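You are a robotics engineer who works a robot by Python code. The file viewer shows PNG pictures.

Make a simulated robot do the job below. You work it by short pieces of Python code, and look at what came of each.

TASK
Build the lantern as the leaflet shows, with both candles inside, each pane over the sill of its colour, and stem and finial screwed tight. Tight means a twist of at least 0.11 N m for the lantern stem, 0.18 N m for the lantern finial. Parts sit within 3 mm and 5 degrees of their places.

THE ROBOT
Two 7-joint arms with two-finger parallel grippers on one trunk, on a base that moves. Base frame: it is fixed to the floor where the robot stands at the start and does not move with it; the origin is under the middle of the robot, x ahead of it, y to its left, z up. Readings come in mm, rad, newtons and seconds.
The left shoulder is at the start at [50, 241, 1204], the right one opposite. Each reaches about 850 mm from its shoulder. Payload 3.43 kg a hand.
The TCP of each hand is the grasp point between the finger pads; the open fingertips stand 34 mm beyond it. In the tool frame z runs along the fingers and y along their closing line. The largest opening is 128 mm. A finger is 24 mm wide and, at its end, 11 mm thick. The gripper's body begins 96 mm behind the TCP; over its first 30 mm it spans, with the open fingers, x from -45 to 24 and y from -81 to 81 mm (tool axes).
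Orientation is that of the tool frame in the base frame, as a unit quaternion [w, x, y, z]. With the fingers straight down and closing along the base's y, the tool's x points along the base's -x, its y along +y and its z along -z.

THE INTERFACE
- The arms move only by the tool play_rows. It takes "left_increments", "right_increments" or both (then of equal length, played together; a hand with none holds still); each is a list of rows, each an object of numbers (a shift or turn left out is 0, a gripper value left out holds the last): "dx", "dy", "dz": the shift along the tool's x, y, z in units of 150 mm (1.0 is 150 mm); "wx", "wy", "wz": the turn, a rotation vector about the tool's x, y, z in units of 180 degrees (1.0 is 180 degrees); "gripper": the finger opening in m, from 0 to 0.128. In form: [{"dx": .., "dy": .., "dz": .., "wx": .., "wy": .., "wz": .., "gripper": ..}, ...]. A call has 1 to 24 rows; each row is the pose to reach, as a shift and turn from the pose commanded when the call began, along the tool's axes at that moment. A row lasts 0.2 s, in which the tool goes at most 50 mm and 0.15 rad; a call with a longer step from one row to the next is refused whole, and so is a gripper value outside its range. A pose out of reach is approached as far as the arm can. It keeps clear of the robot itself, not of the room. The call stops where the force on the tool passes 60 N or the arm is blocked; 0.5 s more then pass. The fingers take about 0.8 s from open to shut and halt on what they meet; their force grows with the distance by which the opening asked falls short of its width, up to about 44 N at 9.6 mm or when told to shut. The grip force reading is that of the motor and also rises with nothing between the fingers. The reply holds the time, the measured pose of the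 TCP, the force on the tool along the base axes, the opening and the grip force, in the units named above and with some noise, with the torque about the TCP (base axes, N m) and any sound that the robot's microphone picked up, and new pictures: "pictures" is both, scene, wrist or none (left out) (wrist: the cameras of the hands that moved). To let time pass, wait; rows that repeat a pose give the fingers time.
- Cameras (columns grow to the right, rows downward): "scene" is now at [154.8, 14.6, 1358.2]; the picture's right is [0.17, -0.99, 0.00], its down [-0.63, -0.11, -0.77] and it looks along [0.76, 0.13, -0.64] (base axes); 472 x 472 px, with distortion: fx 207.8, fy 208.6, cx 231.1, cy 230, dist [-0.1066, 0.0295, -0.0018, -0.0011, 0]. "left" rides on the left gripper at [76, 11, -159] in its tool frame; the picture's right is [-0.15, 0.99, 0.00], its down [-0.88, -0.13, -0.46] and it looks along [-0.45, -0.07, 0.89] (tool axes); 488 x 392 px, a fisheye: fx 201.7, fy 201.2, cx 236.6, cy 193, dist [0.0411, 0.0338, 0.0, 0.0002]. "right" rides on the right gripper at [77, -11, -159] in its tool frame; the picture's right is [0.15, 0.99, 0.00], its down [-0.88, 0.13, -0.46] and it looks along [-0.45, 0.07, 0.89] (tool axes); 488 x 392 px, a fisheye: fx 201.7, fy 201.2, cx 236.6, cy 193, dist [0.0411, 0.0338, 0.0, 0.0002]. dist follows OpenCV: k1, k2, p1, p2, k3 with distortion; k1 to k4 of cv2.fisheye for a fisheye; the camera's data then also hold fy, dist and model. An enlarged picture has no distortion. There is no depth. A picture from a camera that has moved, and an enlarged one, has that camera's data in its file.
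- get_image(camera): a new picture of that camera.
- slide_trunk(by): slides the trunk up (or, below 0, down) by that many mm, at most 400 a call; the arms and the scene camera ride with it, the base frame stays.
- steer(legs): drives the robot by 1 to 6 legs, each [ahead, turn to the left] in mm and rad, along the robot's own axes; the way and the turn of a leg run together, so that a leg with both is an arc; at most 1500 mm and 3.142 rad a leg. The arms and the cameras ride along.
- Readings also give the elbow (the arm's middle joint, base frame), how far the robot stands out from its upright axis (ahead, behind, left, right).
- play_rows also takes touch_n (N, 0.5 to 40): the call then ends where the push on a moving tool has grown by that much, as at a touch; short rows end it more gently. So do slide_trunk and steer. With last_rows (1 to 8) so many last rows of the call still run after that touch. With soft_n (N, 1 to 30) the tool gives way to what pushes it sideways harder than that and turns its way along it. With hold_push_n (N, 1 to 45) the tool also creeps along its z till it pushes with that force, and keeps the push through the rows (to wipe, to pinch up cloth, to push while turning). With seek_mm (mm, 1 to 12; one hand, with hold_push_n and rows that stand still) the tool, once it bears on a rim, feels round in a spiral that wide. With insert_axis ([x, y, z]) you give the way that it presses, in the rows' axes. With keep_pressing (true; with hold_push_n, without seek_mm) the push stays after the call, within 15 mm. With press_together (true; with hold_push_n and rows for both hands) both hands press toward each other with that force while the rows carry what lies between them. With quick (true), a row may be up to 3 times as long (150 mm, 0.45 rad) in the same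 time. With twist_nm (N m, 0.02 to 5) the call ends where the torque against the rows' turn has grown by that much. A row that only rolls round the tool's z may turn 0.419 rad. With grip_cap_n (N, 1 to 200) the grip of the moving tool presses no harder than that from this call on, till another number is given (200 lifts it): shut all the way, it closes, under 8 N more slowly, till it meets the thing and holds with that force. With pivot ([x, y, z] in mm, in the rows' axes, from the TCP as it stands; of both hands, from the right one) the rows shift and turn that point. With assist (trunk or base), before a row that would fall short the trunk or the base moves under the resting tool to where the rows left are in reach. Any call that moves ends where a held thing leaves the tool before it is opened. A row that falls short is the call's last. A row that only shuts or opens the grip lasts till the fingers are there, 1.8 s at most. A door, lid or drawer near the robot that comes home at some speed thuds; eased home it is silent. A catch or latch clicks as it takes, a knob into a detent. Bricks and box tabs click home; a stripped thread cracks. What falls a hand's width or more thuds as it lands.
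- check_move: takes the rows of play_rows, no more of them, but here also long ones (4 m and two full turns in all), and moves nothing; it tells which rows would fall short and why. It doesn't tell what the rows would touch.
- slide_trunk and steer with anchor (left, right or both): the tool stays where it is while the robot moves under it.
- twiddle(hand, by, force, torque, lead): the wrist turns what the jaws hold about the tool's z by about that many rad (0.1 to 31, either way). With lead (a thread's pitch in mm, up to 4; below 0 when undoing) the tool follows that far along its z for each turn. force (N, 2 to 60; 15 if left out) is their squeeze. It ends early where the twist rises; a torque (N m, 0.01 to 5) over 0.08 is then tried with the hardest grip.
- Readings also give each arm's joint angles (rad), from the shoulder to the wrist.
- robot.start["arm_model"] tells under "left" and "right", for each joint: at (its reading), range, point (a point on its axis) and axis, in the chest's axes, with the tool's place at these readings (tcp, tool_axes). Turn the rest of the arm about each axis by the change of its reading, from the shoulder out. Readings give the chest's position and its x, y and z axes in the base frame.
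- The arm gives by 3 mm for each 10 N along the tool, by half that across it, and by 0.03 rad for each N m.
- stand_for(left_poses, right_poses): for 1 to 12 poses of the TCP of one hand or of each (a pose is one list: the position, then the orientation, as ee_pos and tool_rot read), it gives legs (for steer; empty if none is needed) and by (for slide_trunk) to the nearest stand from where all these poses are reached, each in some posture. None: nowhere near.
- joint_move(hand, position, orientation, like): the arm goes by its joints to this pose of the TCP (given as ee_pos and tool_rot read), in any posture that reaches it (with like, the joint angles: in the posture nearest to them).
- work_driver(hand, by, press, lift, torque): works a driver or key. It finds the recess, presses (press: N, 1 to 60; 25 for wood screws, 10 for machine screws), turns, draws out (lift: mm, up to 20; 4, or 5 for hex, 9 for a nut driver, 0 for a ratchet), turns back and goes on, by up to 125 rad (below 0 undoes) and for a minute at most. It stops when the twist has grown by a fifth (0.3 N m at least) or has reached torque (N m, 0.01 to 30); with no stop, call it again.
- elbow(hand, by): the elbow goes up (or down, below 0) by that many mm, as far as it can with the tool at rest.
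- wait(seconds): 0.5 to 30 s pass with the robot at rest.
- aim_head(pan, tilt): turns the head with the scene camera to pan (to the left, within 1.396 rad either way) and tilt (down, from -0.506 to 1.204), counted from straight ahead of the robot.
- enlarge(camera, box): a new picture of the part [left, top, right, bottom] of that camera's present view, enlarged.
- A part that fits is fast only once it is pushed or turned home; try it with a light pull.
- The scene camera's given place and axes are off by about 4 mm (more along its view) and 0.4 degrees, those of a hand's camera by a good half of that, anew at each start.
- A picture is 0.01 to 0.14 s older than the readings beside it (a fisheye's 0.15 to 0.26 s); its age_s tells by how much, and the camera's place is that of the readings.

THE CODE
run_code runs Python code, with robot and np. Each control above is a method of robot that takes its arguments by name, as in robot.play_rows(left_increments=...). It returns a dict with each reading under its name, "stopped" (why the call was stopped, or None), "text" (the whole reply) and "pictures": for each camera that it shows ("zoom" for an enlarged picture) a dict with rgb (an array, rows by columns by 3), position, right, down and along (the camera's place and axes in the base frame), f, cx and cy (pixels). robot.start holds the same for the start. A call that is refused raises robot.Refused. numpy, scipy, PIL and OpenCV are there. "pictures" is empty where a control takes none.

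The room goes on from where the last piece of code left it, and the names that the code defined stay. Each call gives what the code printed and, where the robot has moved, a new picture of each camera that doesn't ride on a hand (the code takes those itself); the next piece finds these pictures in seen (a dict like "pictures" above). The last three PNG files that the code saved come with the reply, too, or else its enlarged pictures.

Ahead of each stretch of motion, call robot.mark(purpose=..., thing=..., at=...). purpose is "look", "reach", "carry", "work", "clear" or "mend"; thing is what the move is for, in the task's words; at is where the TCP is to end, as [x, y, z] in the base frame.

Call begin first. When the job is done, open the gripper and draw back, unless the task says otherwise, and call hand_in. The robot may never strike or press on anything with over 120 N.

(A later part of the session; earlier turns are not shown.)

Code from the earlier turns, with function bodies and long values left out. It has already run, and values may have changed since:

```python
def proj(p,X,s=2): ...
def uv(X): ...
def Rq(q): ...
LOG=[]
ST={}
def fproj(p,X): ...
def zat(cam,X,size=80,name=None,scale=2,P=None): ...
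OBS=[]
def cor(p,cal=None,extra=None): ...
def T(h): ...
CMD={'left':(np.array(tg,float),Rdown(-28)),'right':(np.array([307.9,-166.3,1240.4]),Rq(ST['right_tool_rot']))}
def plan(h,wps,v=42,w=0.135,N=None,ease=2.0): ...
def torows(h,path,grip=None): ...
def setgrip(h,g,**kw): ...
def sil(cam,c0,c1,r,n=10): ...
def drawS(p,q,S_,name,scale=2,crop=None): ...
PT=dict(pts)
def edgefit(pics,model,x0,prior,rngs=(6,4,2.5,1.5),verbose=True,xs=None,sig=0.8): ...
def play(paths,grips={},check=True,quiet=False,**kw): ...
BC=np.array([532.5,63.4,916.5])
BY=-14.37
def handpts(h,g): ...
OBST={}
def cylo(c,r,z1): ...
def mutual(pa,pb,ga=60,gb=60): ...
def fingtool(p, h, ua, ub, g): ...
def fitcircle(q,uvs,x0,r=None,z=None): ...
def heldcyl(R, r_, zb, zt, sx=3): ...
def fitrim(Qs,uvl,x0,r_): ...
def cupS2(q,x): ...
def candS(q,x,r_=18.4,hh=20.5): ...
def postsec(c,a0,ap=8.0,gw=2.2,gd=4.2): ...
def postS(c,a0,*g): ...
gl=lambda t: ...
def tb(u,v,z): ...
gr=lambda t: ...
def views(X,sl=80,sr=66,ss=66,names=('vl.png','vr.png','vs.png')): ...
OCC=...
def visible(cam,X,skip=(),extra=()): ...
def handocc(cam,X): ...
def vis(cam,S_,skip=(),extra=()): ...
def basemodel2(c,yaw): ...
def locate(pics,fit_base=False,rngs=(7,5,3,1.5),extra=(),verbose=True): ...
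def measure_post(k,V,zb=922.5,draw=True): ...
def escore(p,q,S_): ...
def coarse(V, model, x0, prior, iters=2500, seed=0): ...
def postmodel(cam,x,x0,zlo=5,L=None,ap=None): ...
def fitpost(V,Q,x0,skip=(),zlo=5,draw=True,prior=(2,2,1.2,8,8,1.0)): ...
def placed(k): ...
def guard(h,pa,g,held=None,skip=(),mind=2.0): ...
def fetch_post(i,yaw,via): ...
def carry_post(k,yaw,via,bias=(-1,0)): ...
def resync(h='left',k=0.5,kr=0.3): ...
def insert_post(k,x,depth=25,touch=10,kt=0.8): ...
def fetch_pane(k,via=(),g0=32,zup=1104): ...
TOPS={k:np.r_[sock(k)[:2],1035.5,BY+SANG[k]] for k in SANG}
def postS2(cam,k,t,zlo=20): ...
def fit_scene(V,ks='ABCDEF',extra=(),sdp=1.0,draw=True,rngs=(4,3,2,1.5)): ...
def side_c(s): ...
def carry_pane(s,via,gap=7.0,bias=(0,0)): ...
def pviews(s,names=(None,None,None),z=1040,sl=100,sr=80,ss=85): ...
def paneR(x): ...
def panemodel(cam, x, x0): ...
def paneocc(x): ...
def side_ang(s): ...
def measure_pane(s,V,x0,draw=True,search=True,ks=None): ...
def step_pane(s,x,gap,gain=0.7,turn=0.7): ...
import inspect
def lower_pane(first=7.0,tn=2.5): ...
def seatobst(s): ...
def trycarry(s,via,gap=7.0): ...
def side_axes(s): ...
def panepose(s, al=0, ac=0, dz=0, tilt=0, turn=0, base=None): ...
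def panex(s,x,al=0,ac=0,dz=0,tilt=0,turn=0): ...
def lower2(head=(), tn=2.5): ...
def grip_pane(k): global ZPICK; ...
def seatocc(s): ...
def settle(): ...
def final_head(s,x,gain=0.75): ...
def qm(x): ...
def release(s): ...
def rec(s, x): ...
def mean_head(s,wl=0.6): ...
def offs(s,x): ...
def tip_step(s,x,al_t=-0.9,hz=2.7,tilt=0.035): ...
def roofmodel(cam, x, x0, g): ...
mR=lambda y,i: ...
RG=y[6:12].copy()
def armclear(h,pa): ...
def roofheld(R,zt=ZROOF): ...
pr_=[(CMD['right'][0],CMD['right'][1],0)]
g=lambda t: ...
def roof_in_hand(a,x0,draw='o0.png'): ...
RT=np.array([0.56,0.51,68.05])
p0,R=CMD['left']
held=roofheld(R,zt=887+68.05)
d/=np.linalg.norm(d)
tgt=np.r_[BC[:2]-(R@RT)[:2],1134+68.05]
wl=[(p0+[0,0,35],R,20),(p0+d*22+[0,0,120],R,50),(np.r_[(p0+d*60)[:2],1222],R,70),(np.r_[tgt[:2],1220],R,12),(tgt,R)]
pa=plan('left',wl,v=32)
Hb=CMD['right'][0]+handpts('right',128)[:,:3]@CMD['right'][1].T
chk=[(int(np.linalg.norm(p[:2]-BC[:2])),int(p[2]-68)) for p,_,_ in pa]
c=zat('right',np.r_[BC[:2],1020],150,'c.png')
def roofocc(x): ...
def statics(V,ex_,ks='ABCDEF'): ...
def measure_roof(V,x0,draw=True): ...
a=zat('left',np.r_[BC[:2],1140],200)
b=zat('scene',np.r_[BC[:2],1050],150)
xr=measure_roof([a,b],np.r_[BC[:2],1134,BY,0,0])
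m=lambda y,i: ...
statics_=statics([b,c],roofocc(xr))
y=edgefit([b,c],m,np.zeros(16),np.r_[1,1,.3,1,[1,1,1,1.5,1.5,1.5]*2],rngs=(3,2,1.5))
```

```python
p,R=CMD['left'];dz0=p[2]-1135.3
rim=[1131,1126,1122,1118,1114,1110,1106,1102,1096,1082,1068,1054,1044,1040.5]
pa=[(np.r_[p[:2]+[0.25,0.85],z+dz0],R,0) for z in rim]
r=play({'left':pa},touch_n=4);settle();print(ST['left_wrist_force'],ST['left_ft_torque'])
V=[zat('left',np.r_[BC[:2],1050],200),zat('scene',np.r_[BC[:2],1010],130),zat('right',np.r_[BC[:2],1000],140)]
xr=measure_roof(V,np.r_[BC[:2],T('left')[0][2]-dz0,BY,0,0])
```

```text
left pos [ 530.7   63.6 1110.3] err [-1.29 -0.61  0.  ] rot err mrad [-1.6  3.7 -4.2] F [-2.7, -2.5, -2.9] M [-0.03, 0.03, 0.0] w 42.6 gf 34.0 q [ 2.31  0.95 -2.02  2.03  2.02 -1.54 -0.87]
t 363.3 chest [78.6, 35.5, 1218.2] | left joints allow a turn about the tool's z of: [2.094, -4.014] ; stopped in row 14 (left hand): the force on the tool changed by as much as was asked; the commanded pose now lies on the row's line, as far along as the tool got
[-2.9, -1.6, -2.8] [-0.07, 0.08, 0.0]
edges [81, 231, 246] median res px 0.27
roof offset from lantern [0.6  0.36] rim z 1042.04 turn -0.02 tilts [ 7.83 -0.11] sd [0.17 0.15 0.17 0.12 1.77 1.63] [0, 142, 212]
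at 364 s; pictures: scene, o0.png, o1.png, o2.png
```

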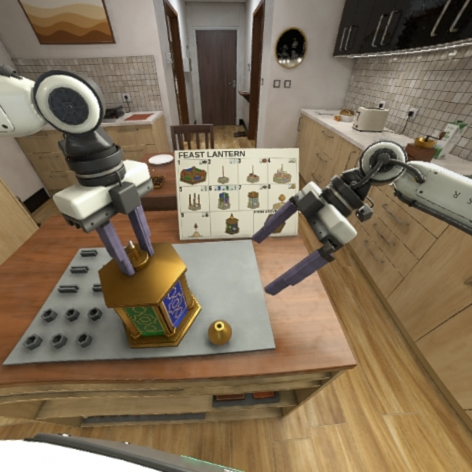

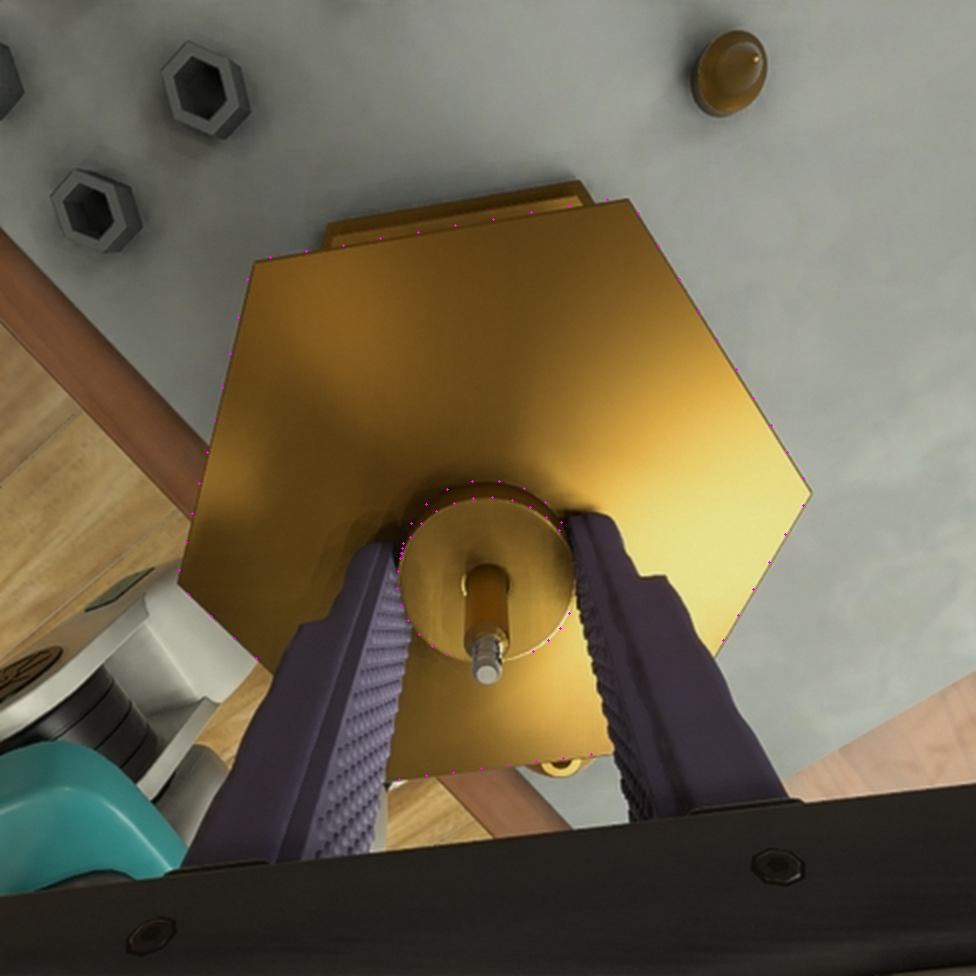

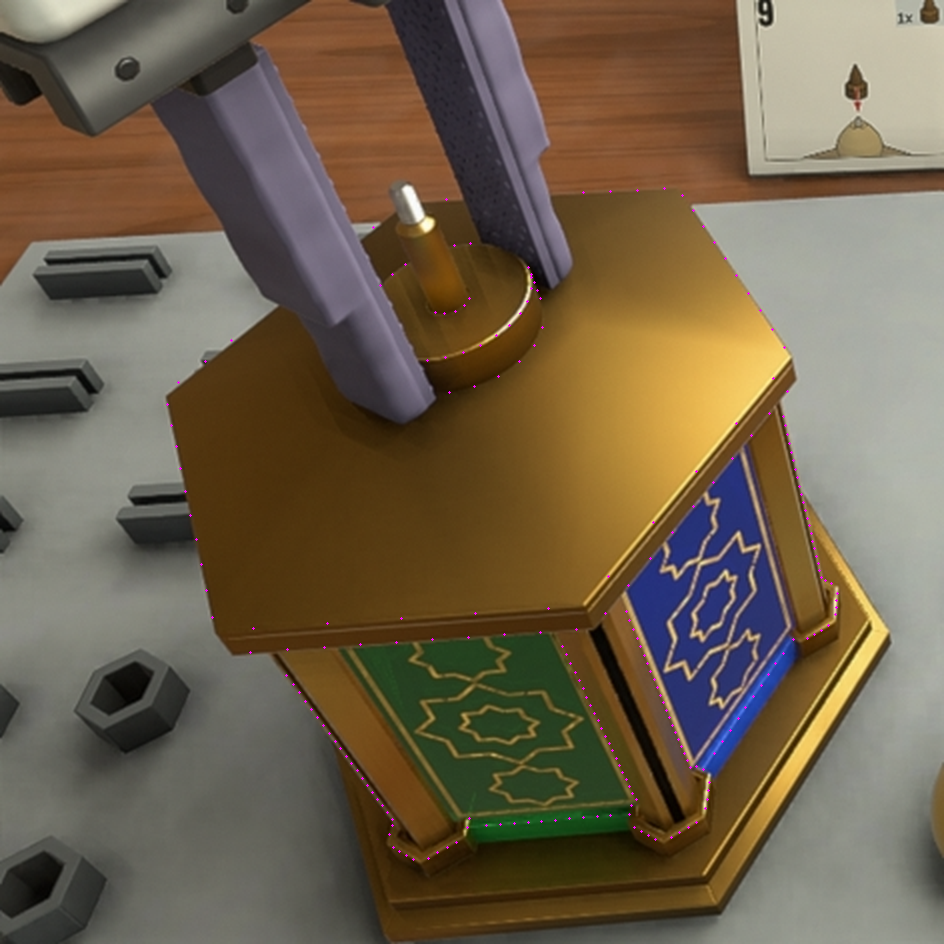

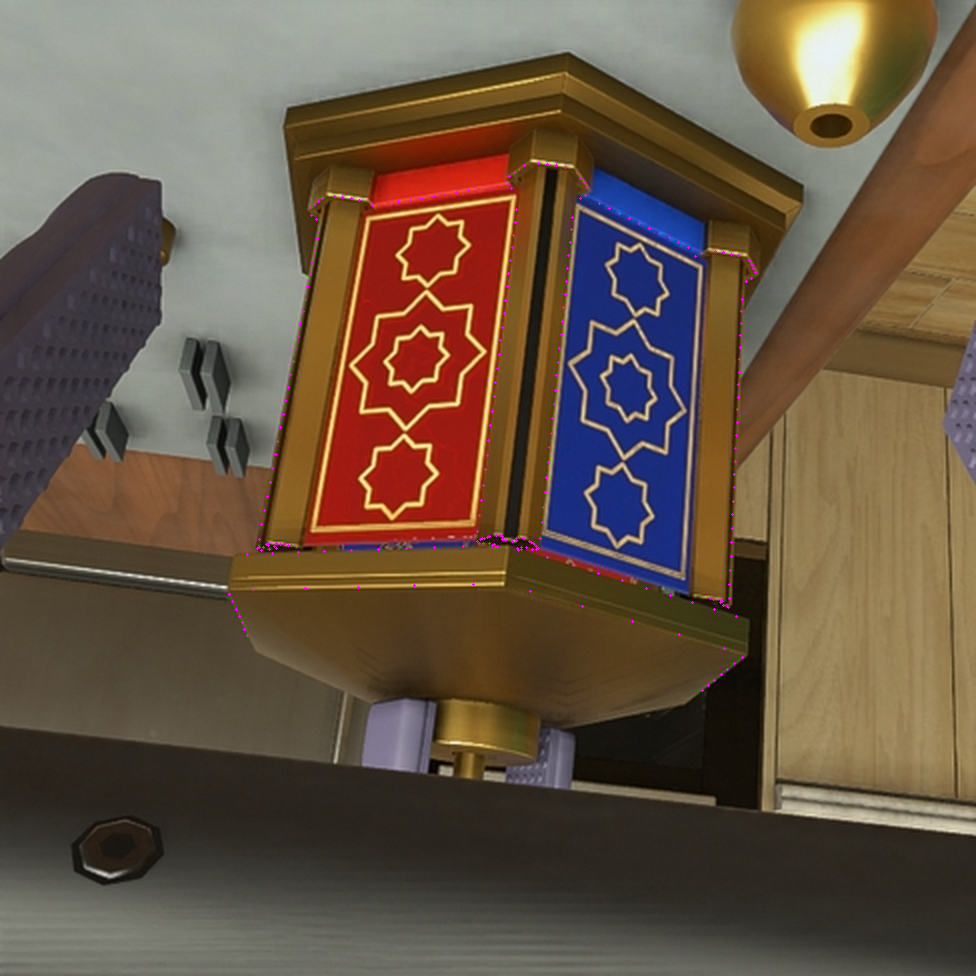

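```python
p,R=CMD['left'];ZR0=p[2]-xr[2]
pa=[(np.r_[p[:2]+np.array([-0.8,-0.45])*f,z+ZR0],R,0) for f,z in[(0.8,1040.5),(1,1038.8),(1,1037),(1,1035.3),(1,1033.5),(1,1031.7),(1,1030),(1,1028.5),(1,1027),(1,1025.5)]]
r=play({'left':pa},touch_n=5);settle();print(ST['left_wrist_force'],ST['left_ft_torque'],r['text'][-300:])
def roofviews(): return [zat('left',np.r_[BC[:2],1050],200),zat('scene',np.r_[BC[:2],1000],130),zat('right',np.r_[BC[:2],1000],140)]
src=inspect.getsource(measure_roof).replace("if x0[2]>1030 else None","").replace("vis(p['position'],roofmodel(p['position'],x0,x0,RG))","handocc(p['position'],roofmodel(p['position'],x0,x0,RG)[:,:3])");exec(src)
V=roofviews();xr=measure_roof(V,np.r_[BC[:2],T('left')[0][2]-ZR0,BY,0,0])
```

```text
left pos [ 530.9   63.2 1096.9] err [-0.29 -0.56  0.  ] rot err mrad [ 0.8 -1.8 -1.6] F [-0.3, -0.3, -2.1] M [-0.05, -0.01, 0.0] w 42.6 gf 34.5 q [ 2.29  0.95 -2.03  2.05  1.99 -1.52 -0.85]
t 366.5 chest [78.9, 35.7, 1218.2] | left joints allow a turn about the tool's z of: [2.094, -4.014] ; stopped in row 10 (left hand): the force on the tool changed by as much as was asked; the commanded pose now lies on the row's line, as far along as the tool got
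[-0.3, 0.4, -2.3] [0.02, -0.02, 0.03] 1218.2]
chest axes: [[0.8769, -0.4807, -0.0001], [0.4807, 0.8769, 0.0], [0.0001, 0.0, 1.0]]
head pan, tilt: [0.171, 0.696]
stops so far: 1
stopped in row 10 (left hand): the force on the tool changed by as much as was asked; the commanded pose now lies on the row's line, as far along as the tool got
edges [98, 230, 197] median res px 0.28
roof offset from lantern [0.49 0.15] rim z 1029.51 turn -0.20 tilts [ 7.11 -0.54] sd [0.15 0.15 0.21 0.11 1.65 1.58] [0, 129, 143]
at 367 s; pictures: scene, o0.png, o1.png, o2.png
```

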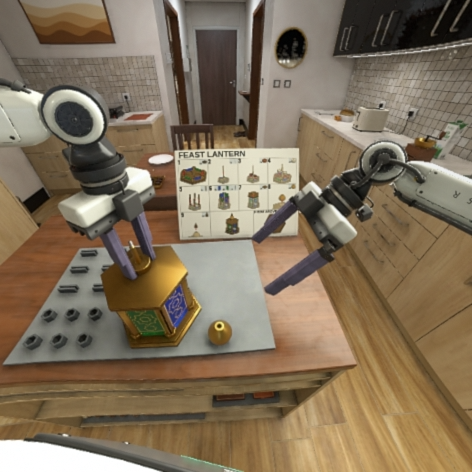

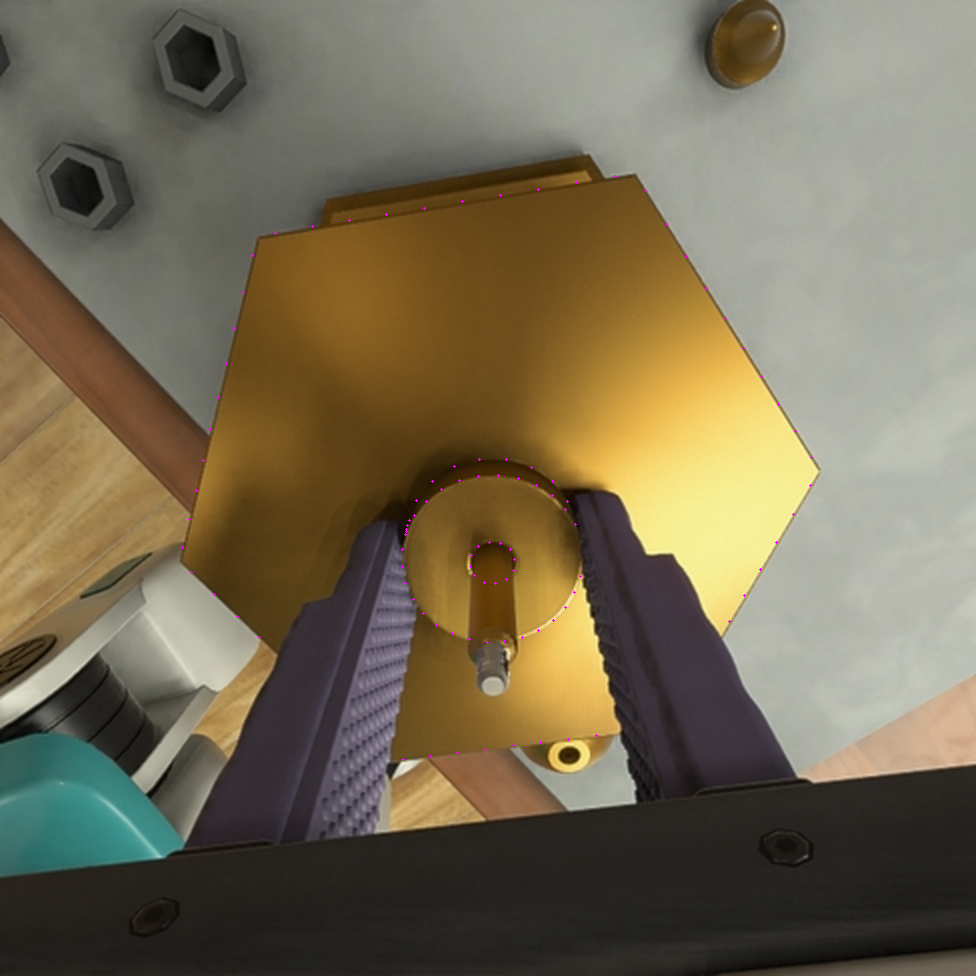

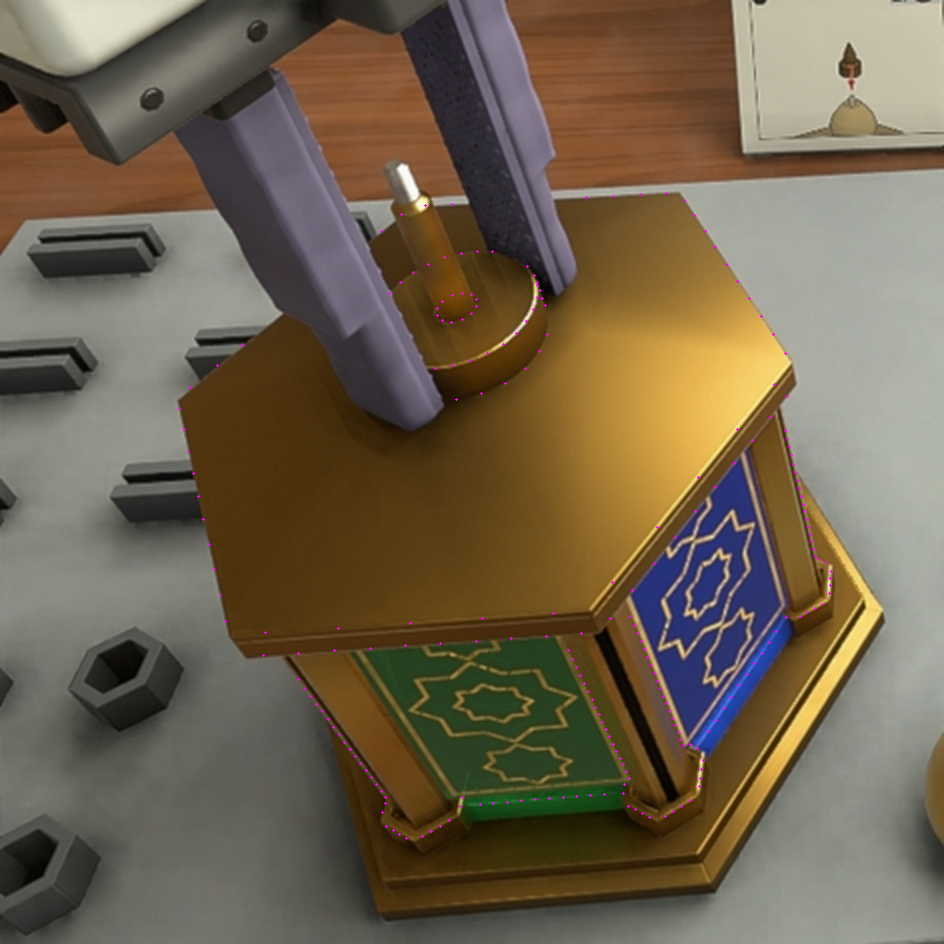

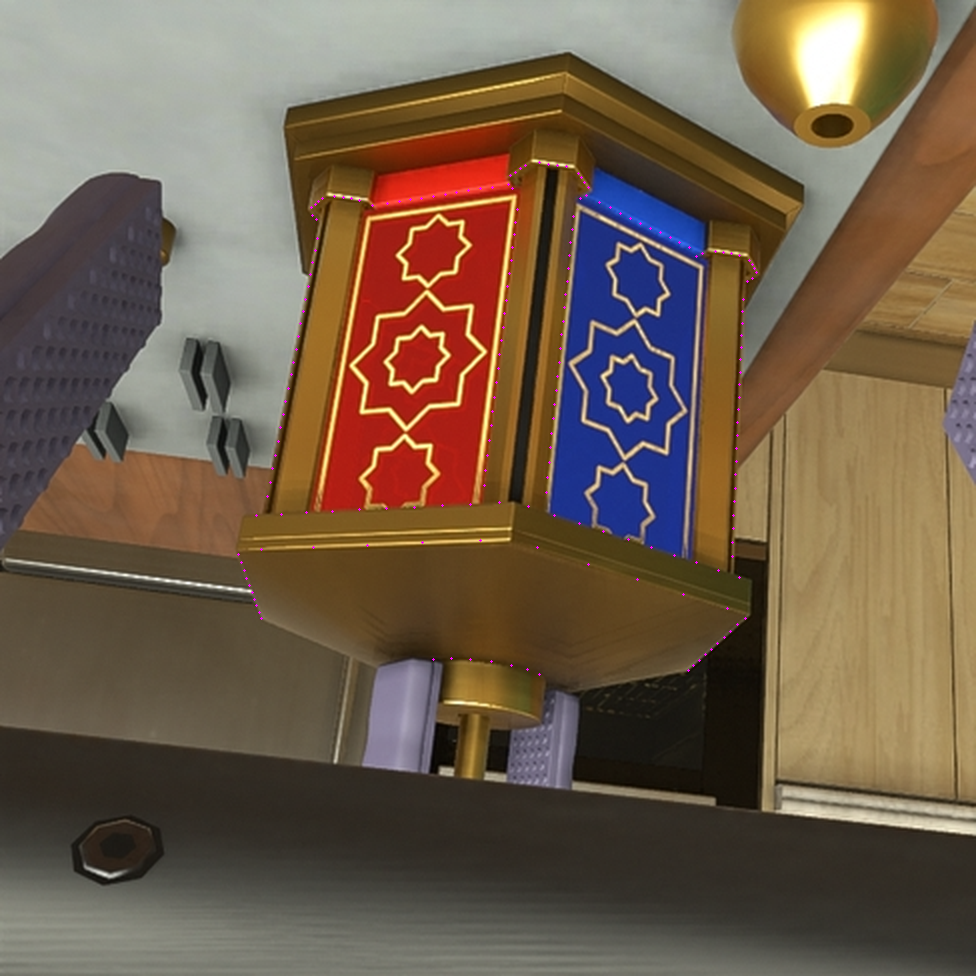

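```python
robot.mark(purpose='clear',thing='roof',at=[float(a) for a in CMD['left'][0].round()])
r=setgrip('left',56);settle()
V=roofviews();xr=measure_roof(V,np.r_[BC[:2],1028.7,BY,0,0],draw=False)
del OBST['roof'],OBST['roofplate']
OBST['roofA']=cylo(BC,91,1040);OBST['roofB']=cylo(BC,70,1047);OBST['roofC']=cylo(BC,45,1059);OBST['knob']=cylo(BC,22,1073)
for j,o in enumerate(roofocc(xr)): OCC[f'roof{j}']=o
DP=PT['dome'][:2]
VD=[zat('scene',np.r_[DP,910],40,'a.png'),zat('right',np.r_[DP,910],70,'b.png')]
```

```text
left pos [ 531.    63.1 1097. ] err [-0.19 -0.66  0.1 ] rot err mrad [ 0.8 -1.8 -1.6] F [0.4, -0.2, -1.8] M [-0.02, -0.03, 0.02] w 55.8 gf 0.1 q [ 2.29  0.95 -2.03  2.05  1.99 -1.52 -0.85]
t 367.8 chest [78.9, 35.7, 1218.2] | left joints allow a turn about the tool's z of: [2.094, -4.014]
edges [103, 240, 194] median res px 0.26
roof offset from lantern [0.51 0.15] rim z 1029.33 turn -0.14 tilts [ 6.67 -1.81] sd [0.15 0.15 0.2  0.11 1.62 1.53] [0, 129, 143]
at 368 s; pictures: scene, a.png, b.png
```

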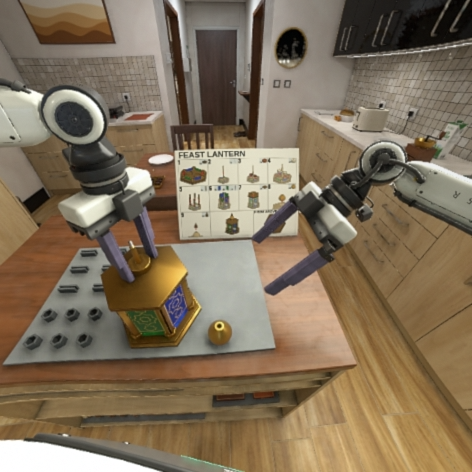

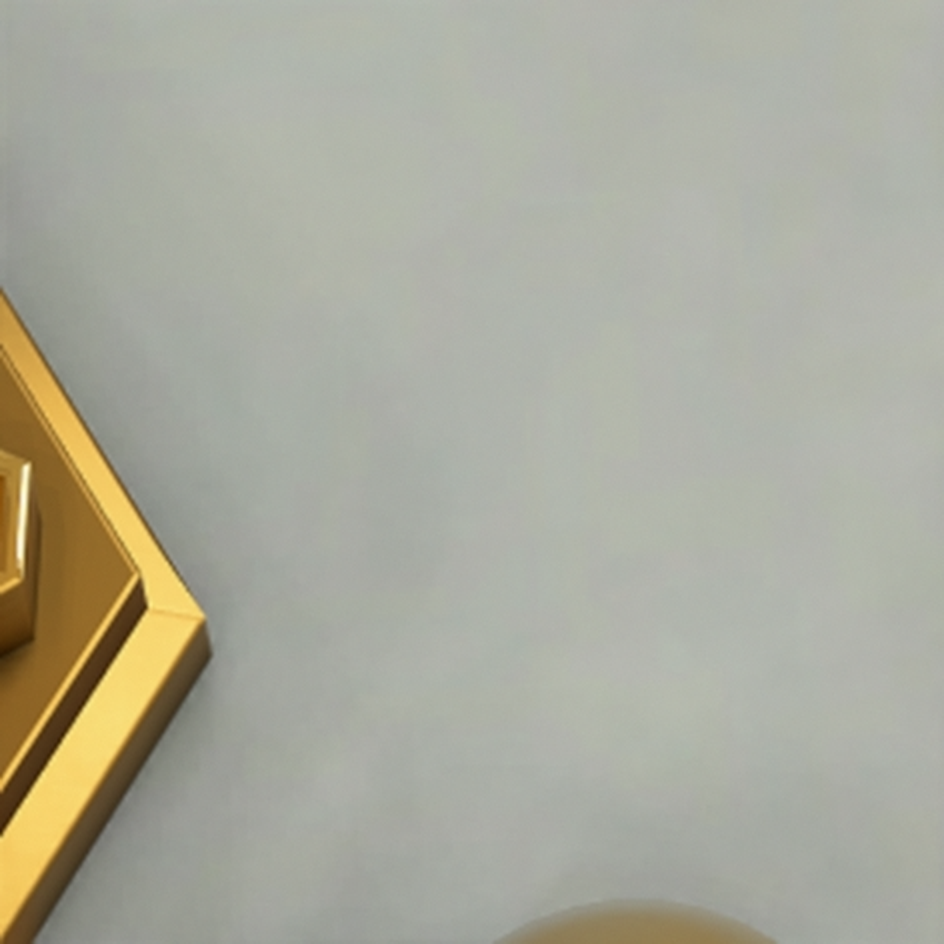

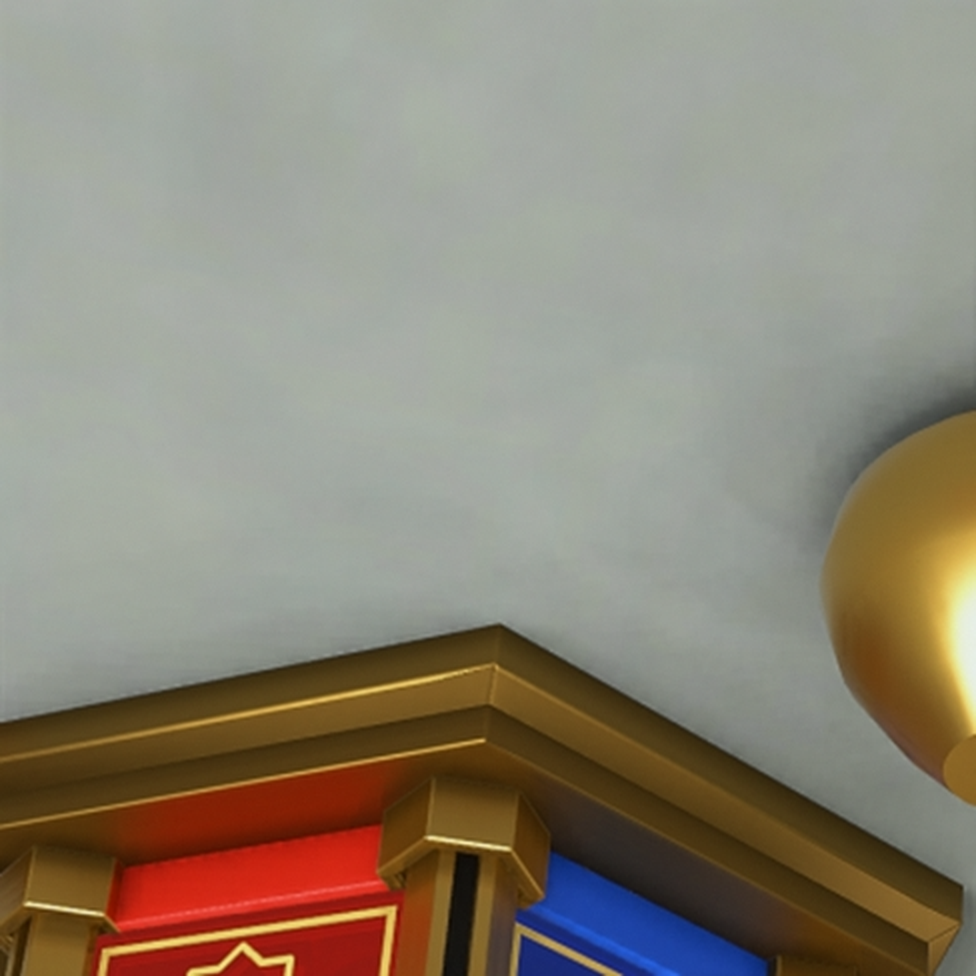

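```python
print(ST['left_wrist_force'])
from PIL import Image
P0=robot.start['pictures']['scene'];print({k:(v if k!='rgb' else v.shape) for k,v in P0.items()})
im=P0['rgb'].copy()
import cv2
im=cv2.resize(im,None,fx=2,fy=2,interpolation=cv2.INTER_CUBIC)
for k in('dome','fin','roof','cup2'):
    u_=np.array(fproj(P0,PT[k])).reshape(-1,2).mean(0)*2+0.5;cv2.circle(im,(int(u_[0]),int(u_[1])),4,(255,0,255),1);print(k,u_)
Image.fromarray(im).save('a.png')
b=zat('scene',np.r_[480,-50,910],130,'b.png')
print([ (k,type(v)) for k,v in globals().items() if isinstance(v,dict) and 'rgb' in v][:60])
print([o for o in OBS if 'dome' in str(o[:2])][:6] if isinstance(OBS,list) else OBS.get('dome'))
```

```text
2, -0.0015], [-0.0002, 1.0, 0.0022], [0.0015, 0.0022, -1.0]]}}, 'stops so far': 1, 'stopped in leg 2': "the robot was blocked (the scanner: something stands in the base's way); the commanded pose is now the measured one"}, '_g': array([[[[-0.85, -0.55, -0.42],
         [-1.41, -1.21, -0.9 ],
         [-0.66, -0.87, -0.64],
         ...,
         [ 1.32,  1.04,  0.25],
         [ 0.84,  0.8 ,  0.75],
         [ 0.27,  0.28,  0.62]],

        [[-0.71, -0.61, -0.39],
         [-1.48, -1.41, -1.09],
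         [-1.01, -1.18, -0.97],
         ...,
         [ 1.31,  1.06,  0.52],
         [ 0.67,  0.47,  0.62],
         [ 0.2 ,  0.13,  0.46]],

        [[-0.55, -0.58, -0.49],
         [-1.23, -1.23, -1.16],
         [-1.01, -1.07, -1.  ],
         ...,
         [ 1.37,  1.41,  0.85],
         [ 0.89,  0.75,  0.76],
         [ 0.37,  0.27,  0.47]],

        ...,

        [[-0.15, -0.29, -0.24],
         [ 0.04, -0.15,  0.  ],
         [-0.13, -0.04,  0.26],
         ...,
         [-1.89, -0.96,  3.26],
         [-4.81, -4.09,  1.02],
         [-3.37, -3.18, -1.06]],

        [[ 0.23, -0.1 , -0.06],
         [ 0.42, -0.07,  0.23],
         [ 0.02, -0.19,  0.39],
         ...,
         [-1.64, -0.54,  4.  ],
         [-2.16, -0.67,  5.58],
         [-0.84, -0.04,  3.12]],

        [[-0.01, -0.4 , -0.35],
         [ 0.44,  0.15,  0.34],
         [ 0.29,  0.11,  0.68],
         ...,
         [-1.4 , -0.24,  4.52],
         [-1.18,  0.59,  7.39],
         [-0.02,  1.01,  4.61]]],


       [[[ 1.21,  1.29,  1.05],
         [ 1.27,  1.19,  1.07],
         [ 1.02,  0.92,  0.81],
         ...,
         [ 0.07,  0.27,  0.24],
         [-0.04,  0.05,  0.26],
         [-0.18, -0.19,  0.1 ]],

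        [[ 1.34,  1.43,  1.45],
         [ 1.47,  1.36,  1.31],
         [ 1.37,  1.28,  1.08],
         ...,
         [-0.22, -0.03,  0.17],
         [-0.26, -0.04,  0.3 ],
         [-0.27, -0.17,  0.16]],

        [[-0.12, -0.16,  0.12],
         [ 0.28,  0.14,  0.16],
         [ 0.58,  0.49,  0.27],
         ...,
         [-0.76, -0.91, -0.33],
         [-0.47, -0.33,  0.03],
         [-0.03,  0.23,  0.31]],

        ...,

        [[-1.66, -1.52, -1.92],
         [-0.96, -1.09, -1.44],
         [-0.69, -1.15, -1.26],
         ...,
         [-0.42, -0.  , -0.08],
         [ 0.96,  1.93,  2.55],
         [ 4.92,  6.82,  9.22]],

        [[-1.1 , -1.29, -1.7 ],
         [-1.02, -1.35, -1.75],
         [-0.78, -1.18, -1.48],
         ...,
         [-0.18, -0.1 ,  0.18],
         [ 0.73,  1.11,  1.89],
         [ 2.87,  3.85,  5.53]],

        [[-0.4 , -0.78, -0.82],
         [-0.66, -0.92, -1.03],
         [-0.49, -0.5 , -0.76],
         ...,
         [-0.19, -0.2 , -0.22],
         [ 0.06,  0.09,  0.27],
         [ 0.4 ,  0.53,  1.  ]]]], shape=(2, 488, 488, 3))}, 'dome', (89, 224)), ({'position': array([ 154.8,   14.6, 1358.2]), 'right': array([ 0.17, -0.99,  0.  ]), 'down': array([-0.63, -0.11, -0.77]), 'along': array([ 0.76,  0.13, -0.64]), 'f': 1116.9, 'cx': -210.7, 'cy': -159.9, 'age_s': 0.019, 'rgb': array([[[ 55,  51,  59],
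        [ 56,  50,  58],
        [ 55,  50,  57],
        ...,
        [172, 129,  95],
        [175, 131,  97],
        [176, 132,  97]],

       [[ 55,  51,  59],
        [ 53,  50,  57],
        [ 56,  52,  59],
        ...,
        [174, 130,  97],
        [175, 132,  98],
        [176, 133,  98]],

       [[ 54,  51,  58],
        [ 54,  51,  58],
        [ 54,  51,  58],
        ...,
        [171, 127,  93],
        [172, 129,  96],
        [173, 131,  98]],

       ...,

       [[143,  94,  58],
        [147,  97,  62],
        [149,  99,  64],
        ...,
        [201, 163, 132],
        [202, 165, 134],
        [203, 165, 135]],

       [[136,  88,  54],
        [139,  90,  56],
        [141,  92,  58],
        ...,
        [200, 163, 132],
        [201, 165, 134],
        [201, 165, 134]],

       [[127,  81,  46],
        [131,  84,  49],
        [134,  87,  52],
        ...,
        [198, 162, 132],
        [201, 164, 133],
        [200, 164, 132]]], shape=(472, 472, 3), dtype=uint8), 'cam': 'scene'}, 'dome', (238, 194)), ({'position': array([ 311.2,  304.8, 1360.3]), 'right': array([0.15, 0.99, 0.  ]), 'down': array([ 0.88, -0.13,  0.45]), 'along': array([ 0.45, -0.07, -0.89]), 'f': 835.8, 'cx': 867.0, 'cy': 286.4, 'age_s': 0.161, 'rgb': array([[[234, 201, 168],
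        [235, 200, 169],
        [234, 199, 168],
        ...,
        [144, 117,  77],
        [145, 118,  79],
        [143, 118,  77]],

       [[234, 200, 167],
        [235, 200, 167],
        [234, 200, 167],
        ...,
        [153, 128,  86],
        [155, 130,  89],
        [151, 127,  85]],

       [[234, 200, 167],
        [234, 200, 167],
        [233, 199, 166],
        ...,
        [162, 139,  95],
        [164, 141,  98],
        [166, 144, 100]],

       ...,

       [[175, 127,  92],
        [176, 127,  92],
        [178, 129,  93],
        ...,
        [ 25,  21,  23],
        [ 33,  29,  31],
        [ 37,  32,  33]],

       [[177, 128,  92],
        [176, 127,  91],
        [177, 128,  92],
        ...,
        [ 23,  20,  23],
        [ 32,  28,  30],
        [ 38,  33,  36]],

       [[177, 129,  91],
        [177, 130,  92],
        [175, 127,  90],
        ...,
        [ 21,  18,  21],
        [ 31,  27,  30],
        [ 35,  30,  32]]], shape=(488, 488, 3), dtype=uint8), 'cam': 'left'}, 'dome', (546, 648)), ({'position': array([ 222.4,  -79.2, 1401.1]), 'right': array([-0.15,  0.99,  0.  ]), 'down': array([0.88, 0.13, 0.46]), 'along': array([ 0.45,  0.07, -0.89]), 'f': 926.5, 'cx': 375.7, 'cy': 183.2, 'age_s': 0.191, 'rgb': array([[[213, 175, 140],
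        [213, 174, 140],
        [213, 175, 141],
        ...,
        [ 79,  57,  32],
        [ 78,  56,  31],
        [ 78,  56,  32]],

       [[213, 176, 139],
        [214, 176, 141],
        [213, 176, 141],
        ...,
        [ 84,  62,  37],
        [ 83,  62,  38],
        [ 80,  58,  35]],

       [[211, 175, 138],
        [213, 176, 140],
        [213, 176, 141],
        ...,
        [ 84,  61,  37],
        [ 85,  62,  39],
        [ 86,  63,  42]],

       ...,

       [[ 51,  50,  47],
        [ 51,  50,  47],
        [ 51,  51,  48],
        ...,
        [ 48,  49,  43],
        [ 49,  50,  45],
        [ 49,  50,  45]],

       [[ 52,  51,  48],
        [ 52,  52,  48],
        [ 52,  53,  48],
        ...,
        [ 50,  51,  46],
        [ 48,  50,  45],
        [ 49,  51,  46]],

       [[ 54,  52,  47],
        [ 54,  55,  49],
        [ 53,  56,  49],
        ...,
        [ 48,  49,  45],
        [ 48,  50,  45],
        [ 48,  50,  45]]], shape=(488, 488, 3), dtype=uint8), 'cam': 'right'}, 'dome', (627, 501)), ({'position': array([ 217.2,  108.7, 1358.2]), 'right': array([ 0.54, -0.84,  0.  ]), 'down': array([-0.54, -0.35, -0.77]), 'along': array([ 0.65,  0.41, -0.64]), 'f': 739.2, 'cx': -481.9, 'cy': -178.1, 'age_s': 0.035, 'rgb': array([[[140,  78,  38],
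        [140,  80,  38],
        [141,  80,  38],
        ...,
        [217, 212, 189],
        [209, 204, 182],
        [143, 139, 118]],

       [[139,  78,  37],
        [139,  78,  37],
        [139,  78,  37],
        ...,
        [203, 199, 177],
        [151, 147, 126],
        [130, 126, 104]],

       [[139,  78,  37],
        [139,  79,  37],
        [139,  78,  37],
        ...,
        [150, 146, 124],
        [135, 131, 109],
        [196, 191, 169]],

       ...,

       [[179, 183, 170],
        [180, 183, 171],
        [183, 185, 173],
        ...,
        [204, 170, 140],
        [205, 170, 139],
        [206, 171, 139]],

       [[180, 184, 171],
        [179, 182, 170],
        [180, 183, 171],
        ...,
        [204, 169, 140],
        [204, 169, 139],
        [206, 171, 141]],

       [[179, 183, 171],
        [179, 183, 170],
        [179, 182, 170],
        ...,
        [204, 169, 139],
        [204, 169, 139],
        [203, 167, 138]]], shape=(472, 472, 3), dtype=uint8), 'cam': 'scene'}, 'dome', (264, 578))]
at 368 s; pictures: a.png, b.png
```

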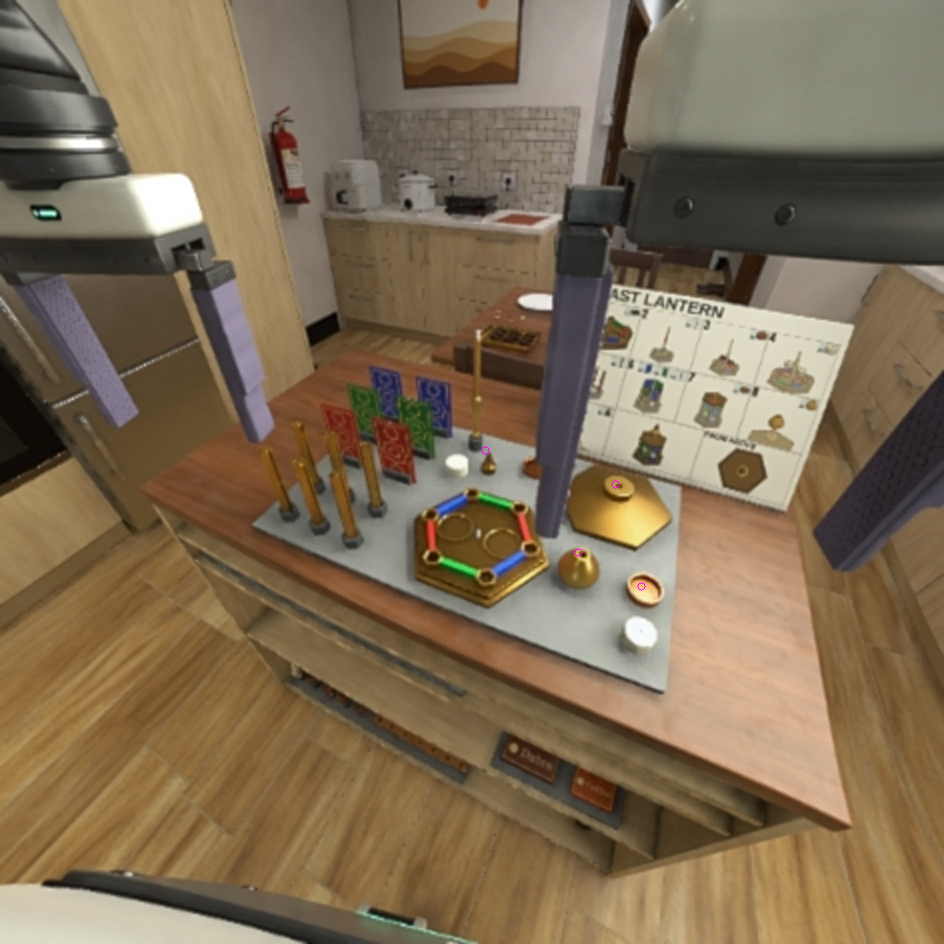

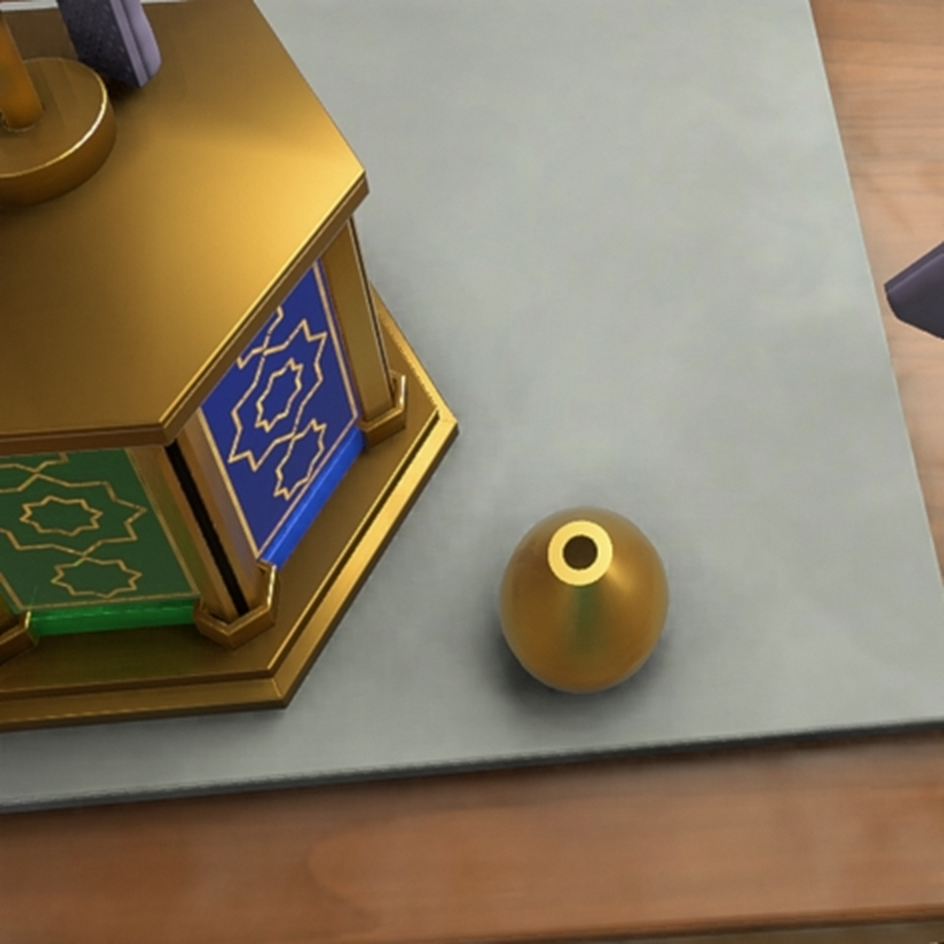

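```python
pics=[];seen_=set()
def walk(o,d=0):
    if d>3 or id(o) in seen_: return
    seen_.add(id(o))
    if isinstance(o,dict):
        if 'rgb' in o and 'position' in o: pics.append(o);return
        for v in list(o.values())[:400]: walk(v,d+1)
    elif isinstance(o,(list,tuple)):
        for v in o[:600]: walk(v,d+1)
for k,v in list(globals().items()):
    if k not in('LOG','pics','seen_') and isinstance(v,(dict,list,tuple)): walk(v)
rows=[]
for p in pics:
    t=p.get('ST',{}).get('t',None)
    try:
        u_=np.array(proj(p,np.array([PT['dome']]),1)).ravel()[:2] if 'dist' not in p else np.array(fproj(p,PT['dome'])).reshape(-1,2).mean(0)
    except Exception as e: u_=np.array([-1,-1])
    H,W=p['rgb'].shape[:2];rows.append((t if t is not None else -1,p.get('cam'),bool(0<u_[0]<W and 0<u_[1]<H),p))
rows.sort(key=lambda a:a[0]);print([(round(t),c) for t,c,ok,p in rows if ok])
import glob,os
fs=sorted(glob.glob('*.png'),key=os.path.getmtime);print(len(fs),fs[:80]);print(os.getcwd())
```

```text
[(-1, None), (-1, None), (-1, 'scene'), (-1, 'scene'), (-1, 'right'), (-1, 'left'), (-1, 'left'), (-1, 'scene'), (-1, None), (-1, None), (-1, None), (8, 'right'), (10, 'left'), (10, 'left'), (10, 'right'), (232, 'right'), (358, 'left'), (358, 'right'), (358, 'right'), (368, 'scene'), (368, 'left'), (368, 'right'), (368, 'scene'), (368, 'right')]
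81 ['L0.png', 'R0.png', 'z1.png', 'z2.png', 'z3.png', 'zb.png', 'zp.png', 'zg.png', 'zs.png', 'zr.png', 'zc.png', 'rb.png', 'rr.png', 'lp.png', 'lb.png', 'l2.png', 'l3.png', 'l4.png', 'r3.png', 'l5.png', 'l6.png', 'y1.png', 'y2.png', 'y4.png', 'y5.png', 'y6.png', 'y7.png', 'x1.png', 'x2.png', 'x3.png', 'fa.png', 'fb.png', 'fc.png', 'fd.png', 'x4.png', 'a1.png', 'a2.png', 'a3.png', 'a4.png', 'a5.png', 'a6.png', 'b1.png', 'b2.png', 'b3.png', 'o3.png', 'c2.png', 'c4.png', 'c3.png', 'c1.png', 'lf.png', 'd1.png', 'd2.png', 'd3.png', 'e1.png', 'e3.png', 'e2.png', 'e4.png', 'f1.png', 'f3.png', 'f2.png', 'g1.png', 'g2.png', 'g3.png', 'h1.png', 'h2.png', 'h3.png', 'w3.png', 'w2.png', 'w1.png', 'i1.png', 'i2.png', 'i3.png', 'vl.png', 'vr.png', 'vs.png', 'c.png', 'o0.png', 'o1.png', 'o2.png', 'a.png']
/workdir/runs/start0
at 368 s; pictures: none, as the robot has not moved
```

```python
from PIL import ImageDraw
sel=fs[fs.index('x4.png'):fs.index('vs.png')+1];print(len(sel))
def sheet(names,out,w=236,nc=7):
    S=Image.new('RGB',(nc*w,-(-len(names)//nc)*w))
    for i,n in enumerate(names):
        im=Image.open(n).convert('RGB').resize((w,w));ImageDraw.Draw(im).text((3,3),n,fill=(255,0,255));S.paste(im,((i%nc)*w,(i//nc)*w))
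    S.save(out)
sheet(sel[:21],'s1.png');sheet(sel[21:],'s2.png')
# the right hand's logged stands
last=None
for L in LOG:
    p=np.array(L['right_ee_pos'])
    if last is None or np.linalg.norm(p-last)>4: print(L['t'],p.round(),np.round(uv(p)),L['right_grip_width'],np.round(Rq(L['right_tool_rot'])[:,2],2),L['right_wrist_force']);last=p
```

```text
41
0.0 [ 296.  -68. 1241.] [ 304.    8. 1241.] 127.9 [ 0.  0. -1.] [-0.2, -0.5, -0.4]
7.5 [ 379.   87. 1240.] [ 346.  179. 1240.] 127.9 [ 0.  0. -1.] [-0.3, -0.4, 0.2]
10.3 [ 308. -166. 1240.] [ 340.  -84. 1240.] 127.9 [ 0.  0. -1.] [-0.5, -0.3, 0.2]
21.7 [510. -14. 963.] [498. 114. 963.] 8.3 [ 0.37  0.26 -0.89] [0.0, 0.2, 0.9]
23.1 [511. -14. 955.] [499. 114. 955.] 8.3 [ 0.37  0.26 -0.89] [-0.5, -1.0, 0.3]
140.6 [ 486. -158.  928.] [510. -32. 928.] 58.3 [-0.12 -0.2  -0.97] [0.7, -0.7, 0.5]
147.1 [505. -49. 994.] [501.  78. 994.] 43.7 [ 0.06  0.22 -0.97] [-0.3, 0.5, -0.1]
153.1 [522.  23. 956.] [500. 152. 956.] 43.7 [ 0.06  0.22 -0.97] [-0.3, -0.5, 0.1]
154.8 [521.  25. 947.] [498. 153. 947.] 43.7 [ 0.06  0.22 -0.97] [-0.2, 0.5, 1.4]
159.2 [ 420. -148.  936.] [444. -39. 936.] 52.0 [-0.11  0.2  -0.97] [-0.3, 0.0, 0.1]
166.4 [521.  23. 974.] [499. 152. 974.] 35.6 [ 0.05  0.22 -0.97] [0.4, 0.1, -0.1]
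168.2 [522.  23. 959.] [500. 152. 959.] 35.6 [ 0.04  0.22 -0.97] [0.0, 0.3, 0.6]
172.8 [ 470. -193. 1074.] [ 503.  -70. 1074.] 128.2 [ 0.15  0.62 -0.77] [0.0, 0.5, 0.5]
at 368 s; pictures: s1.png, s2.png
```

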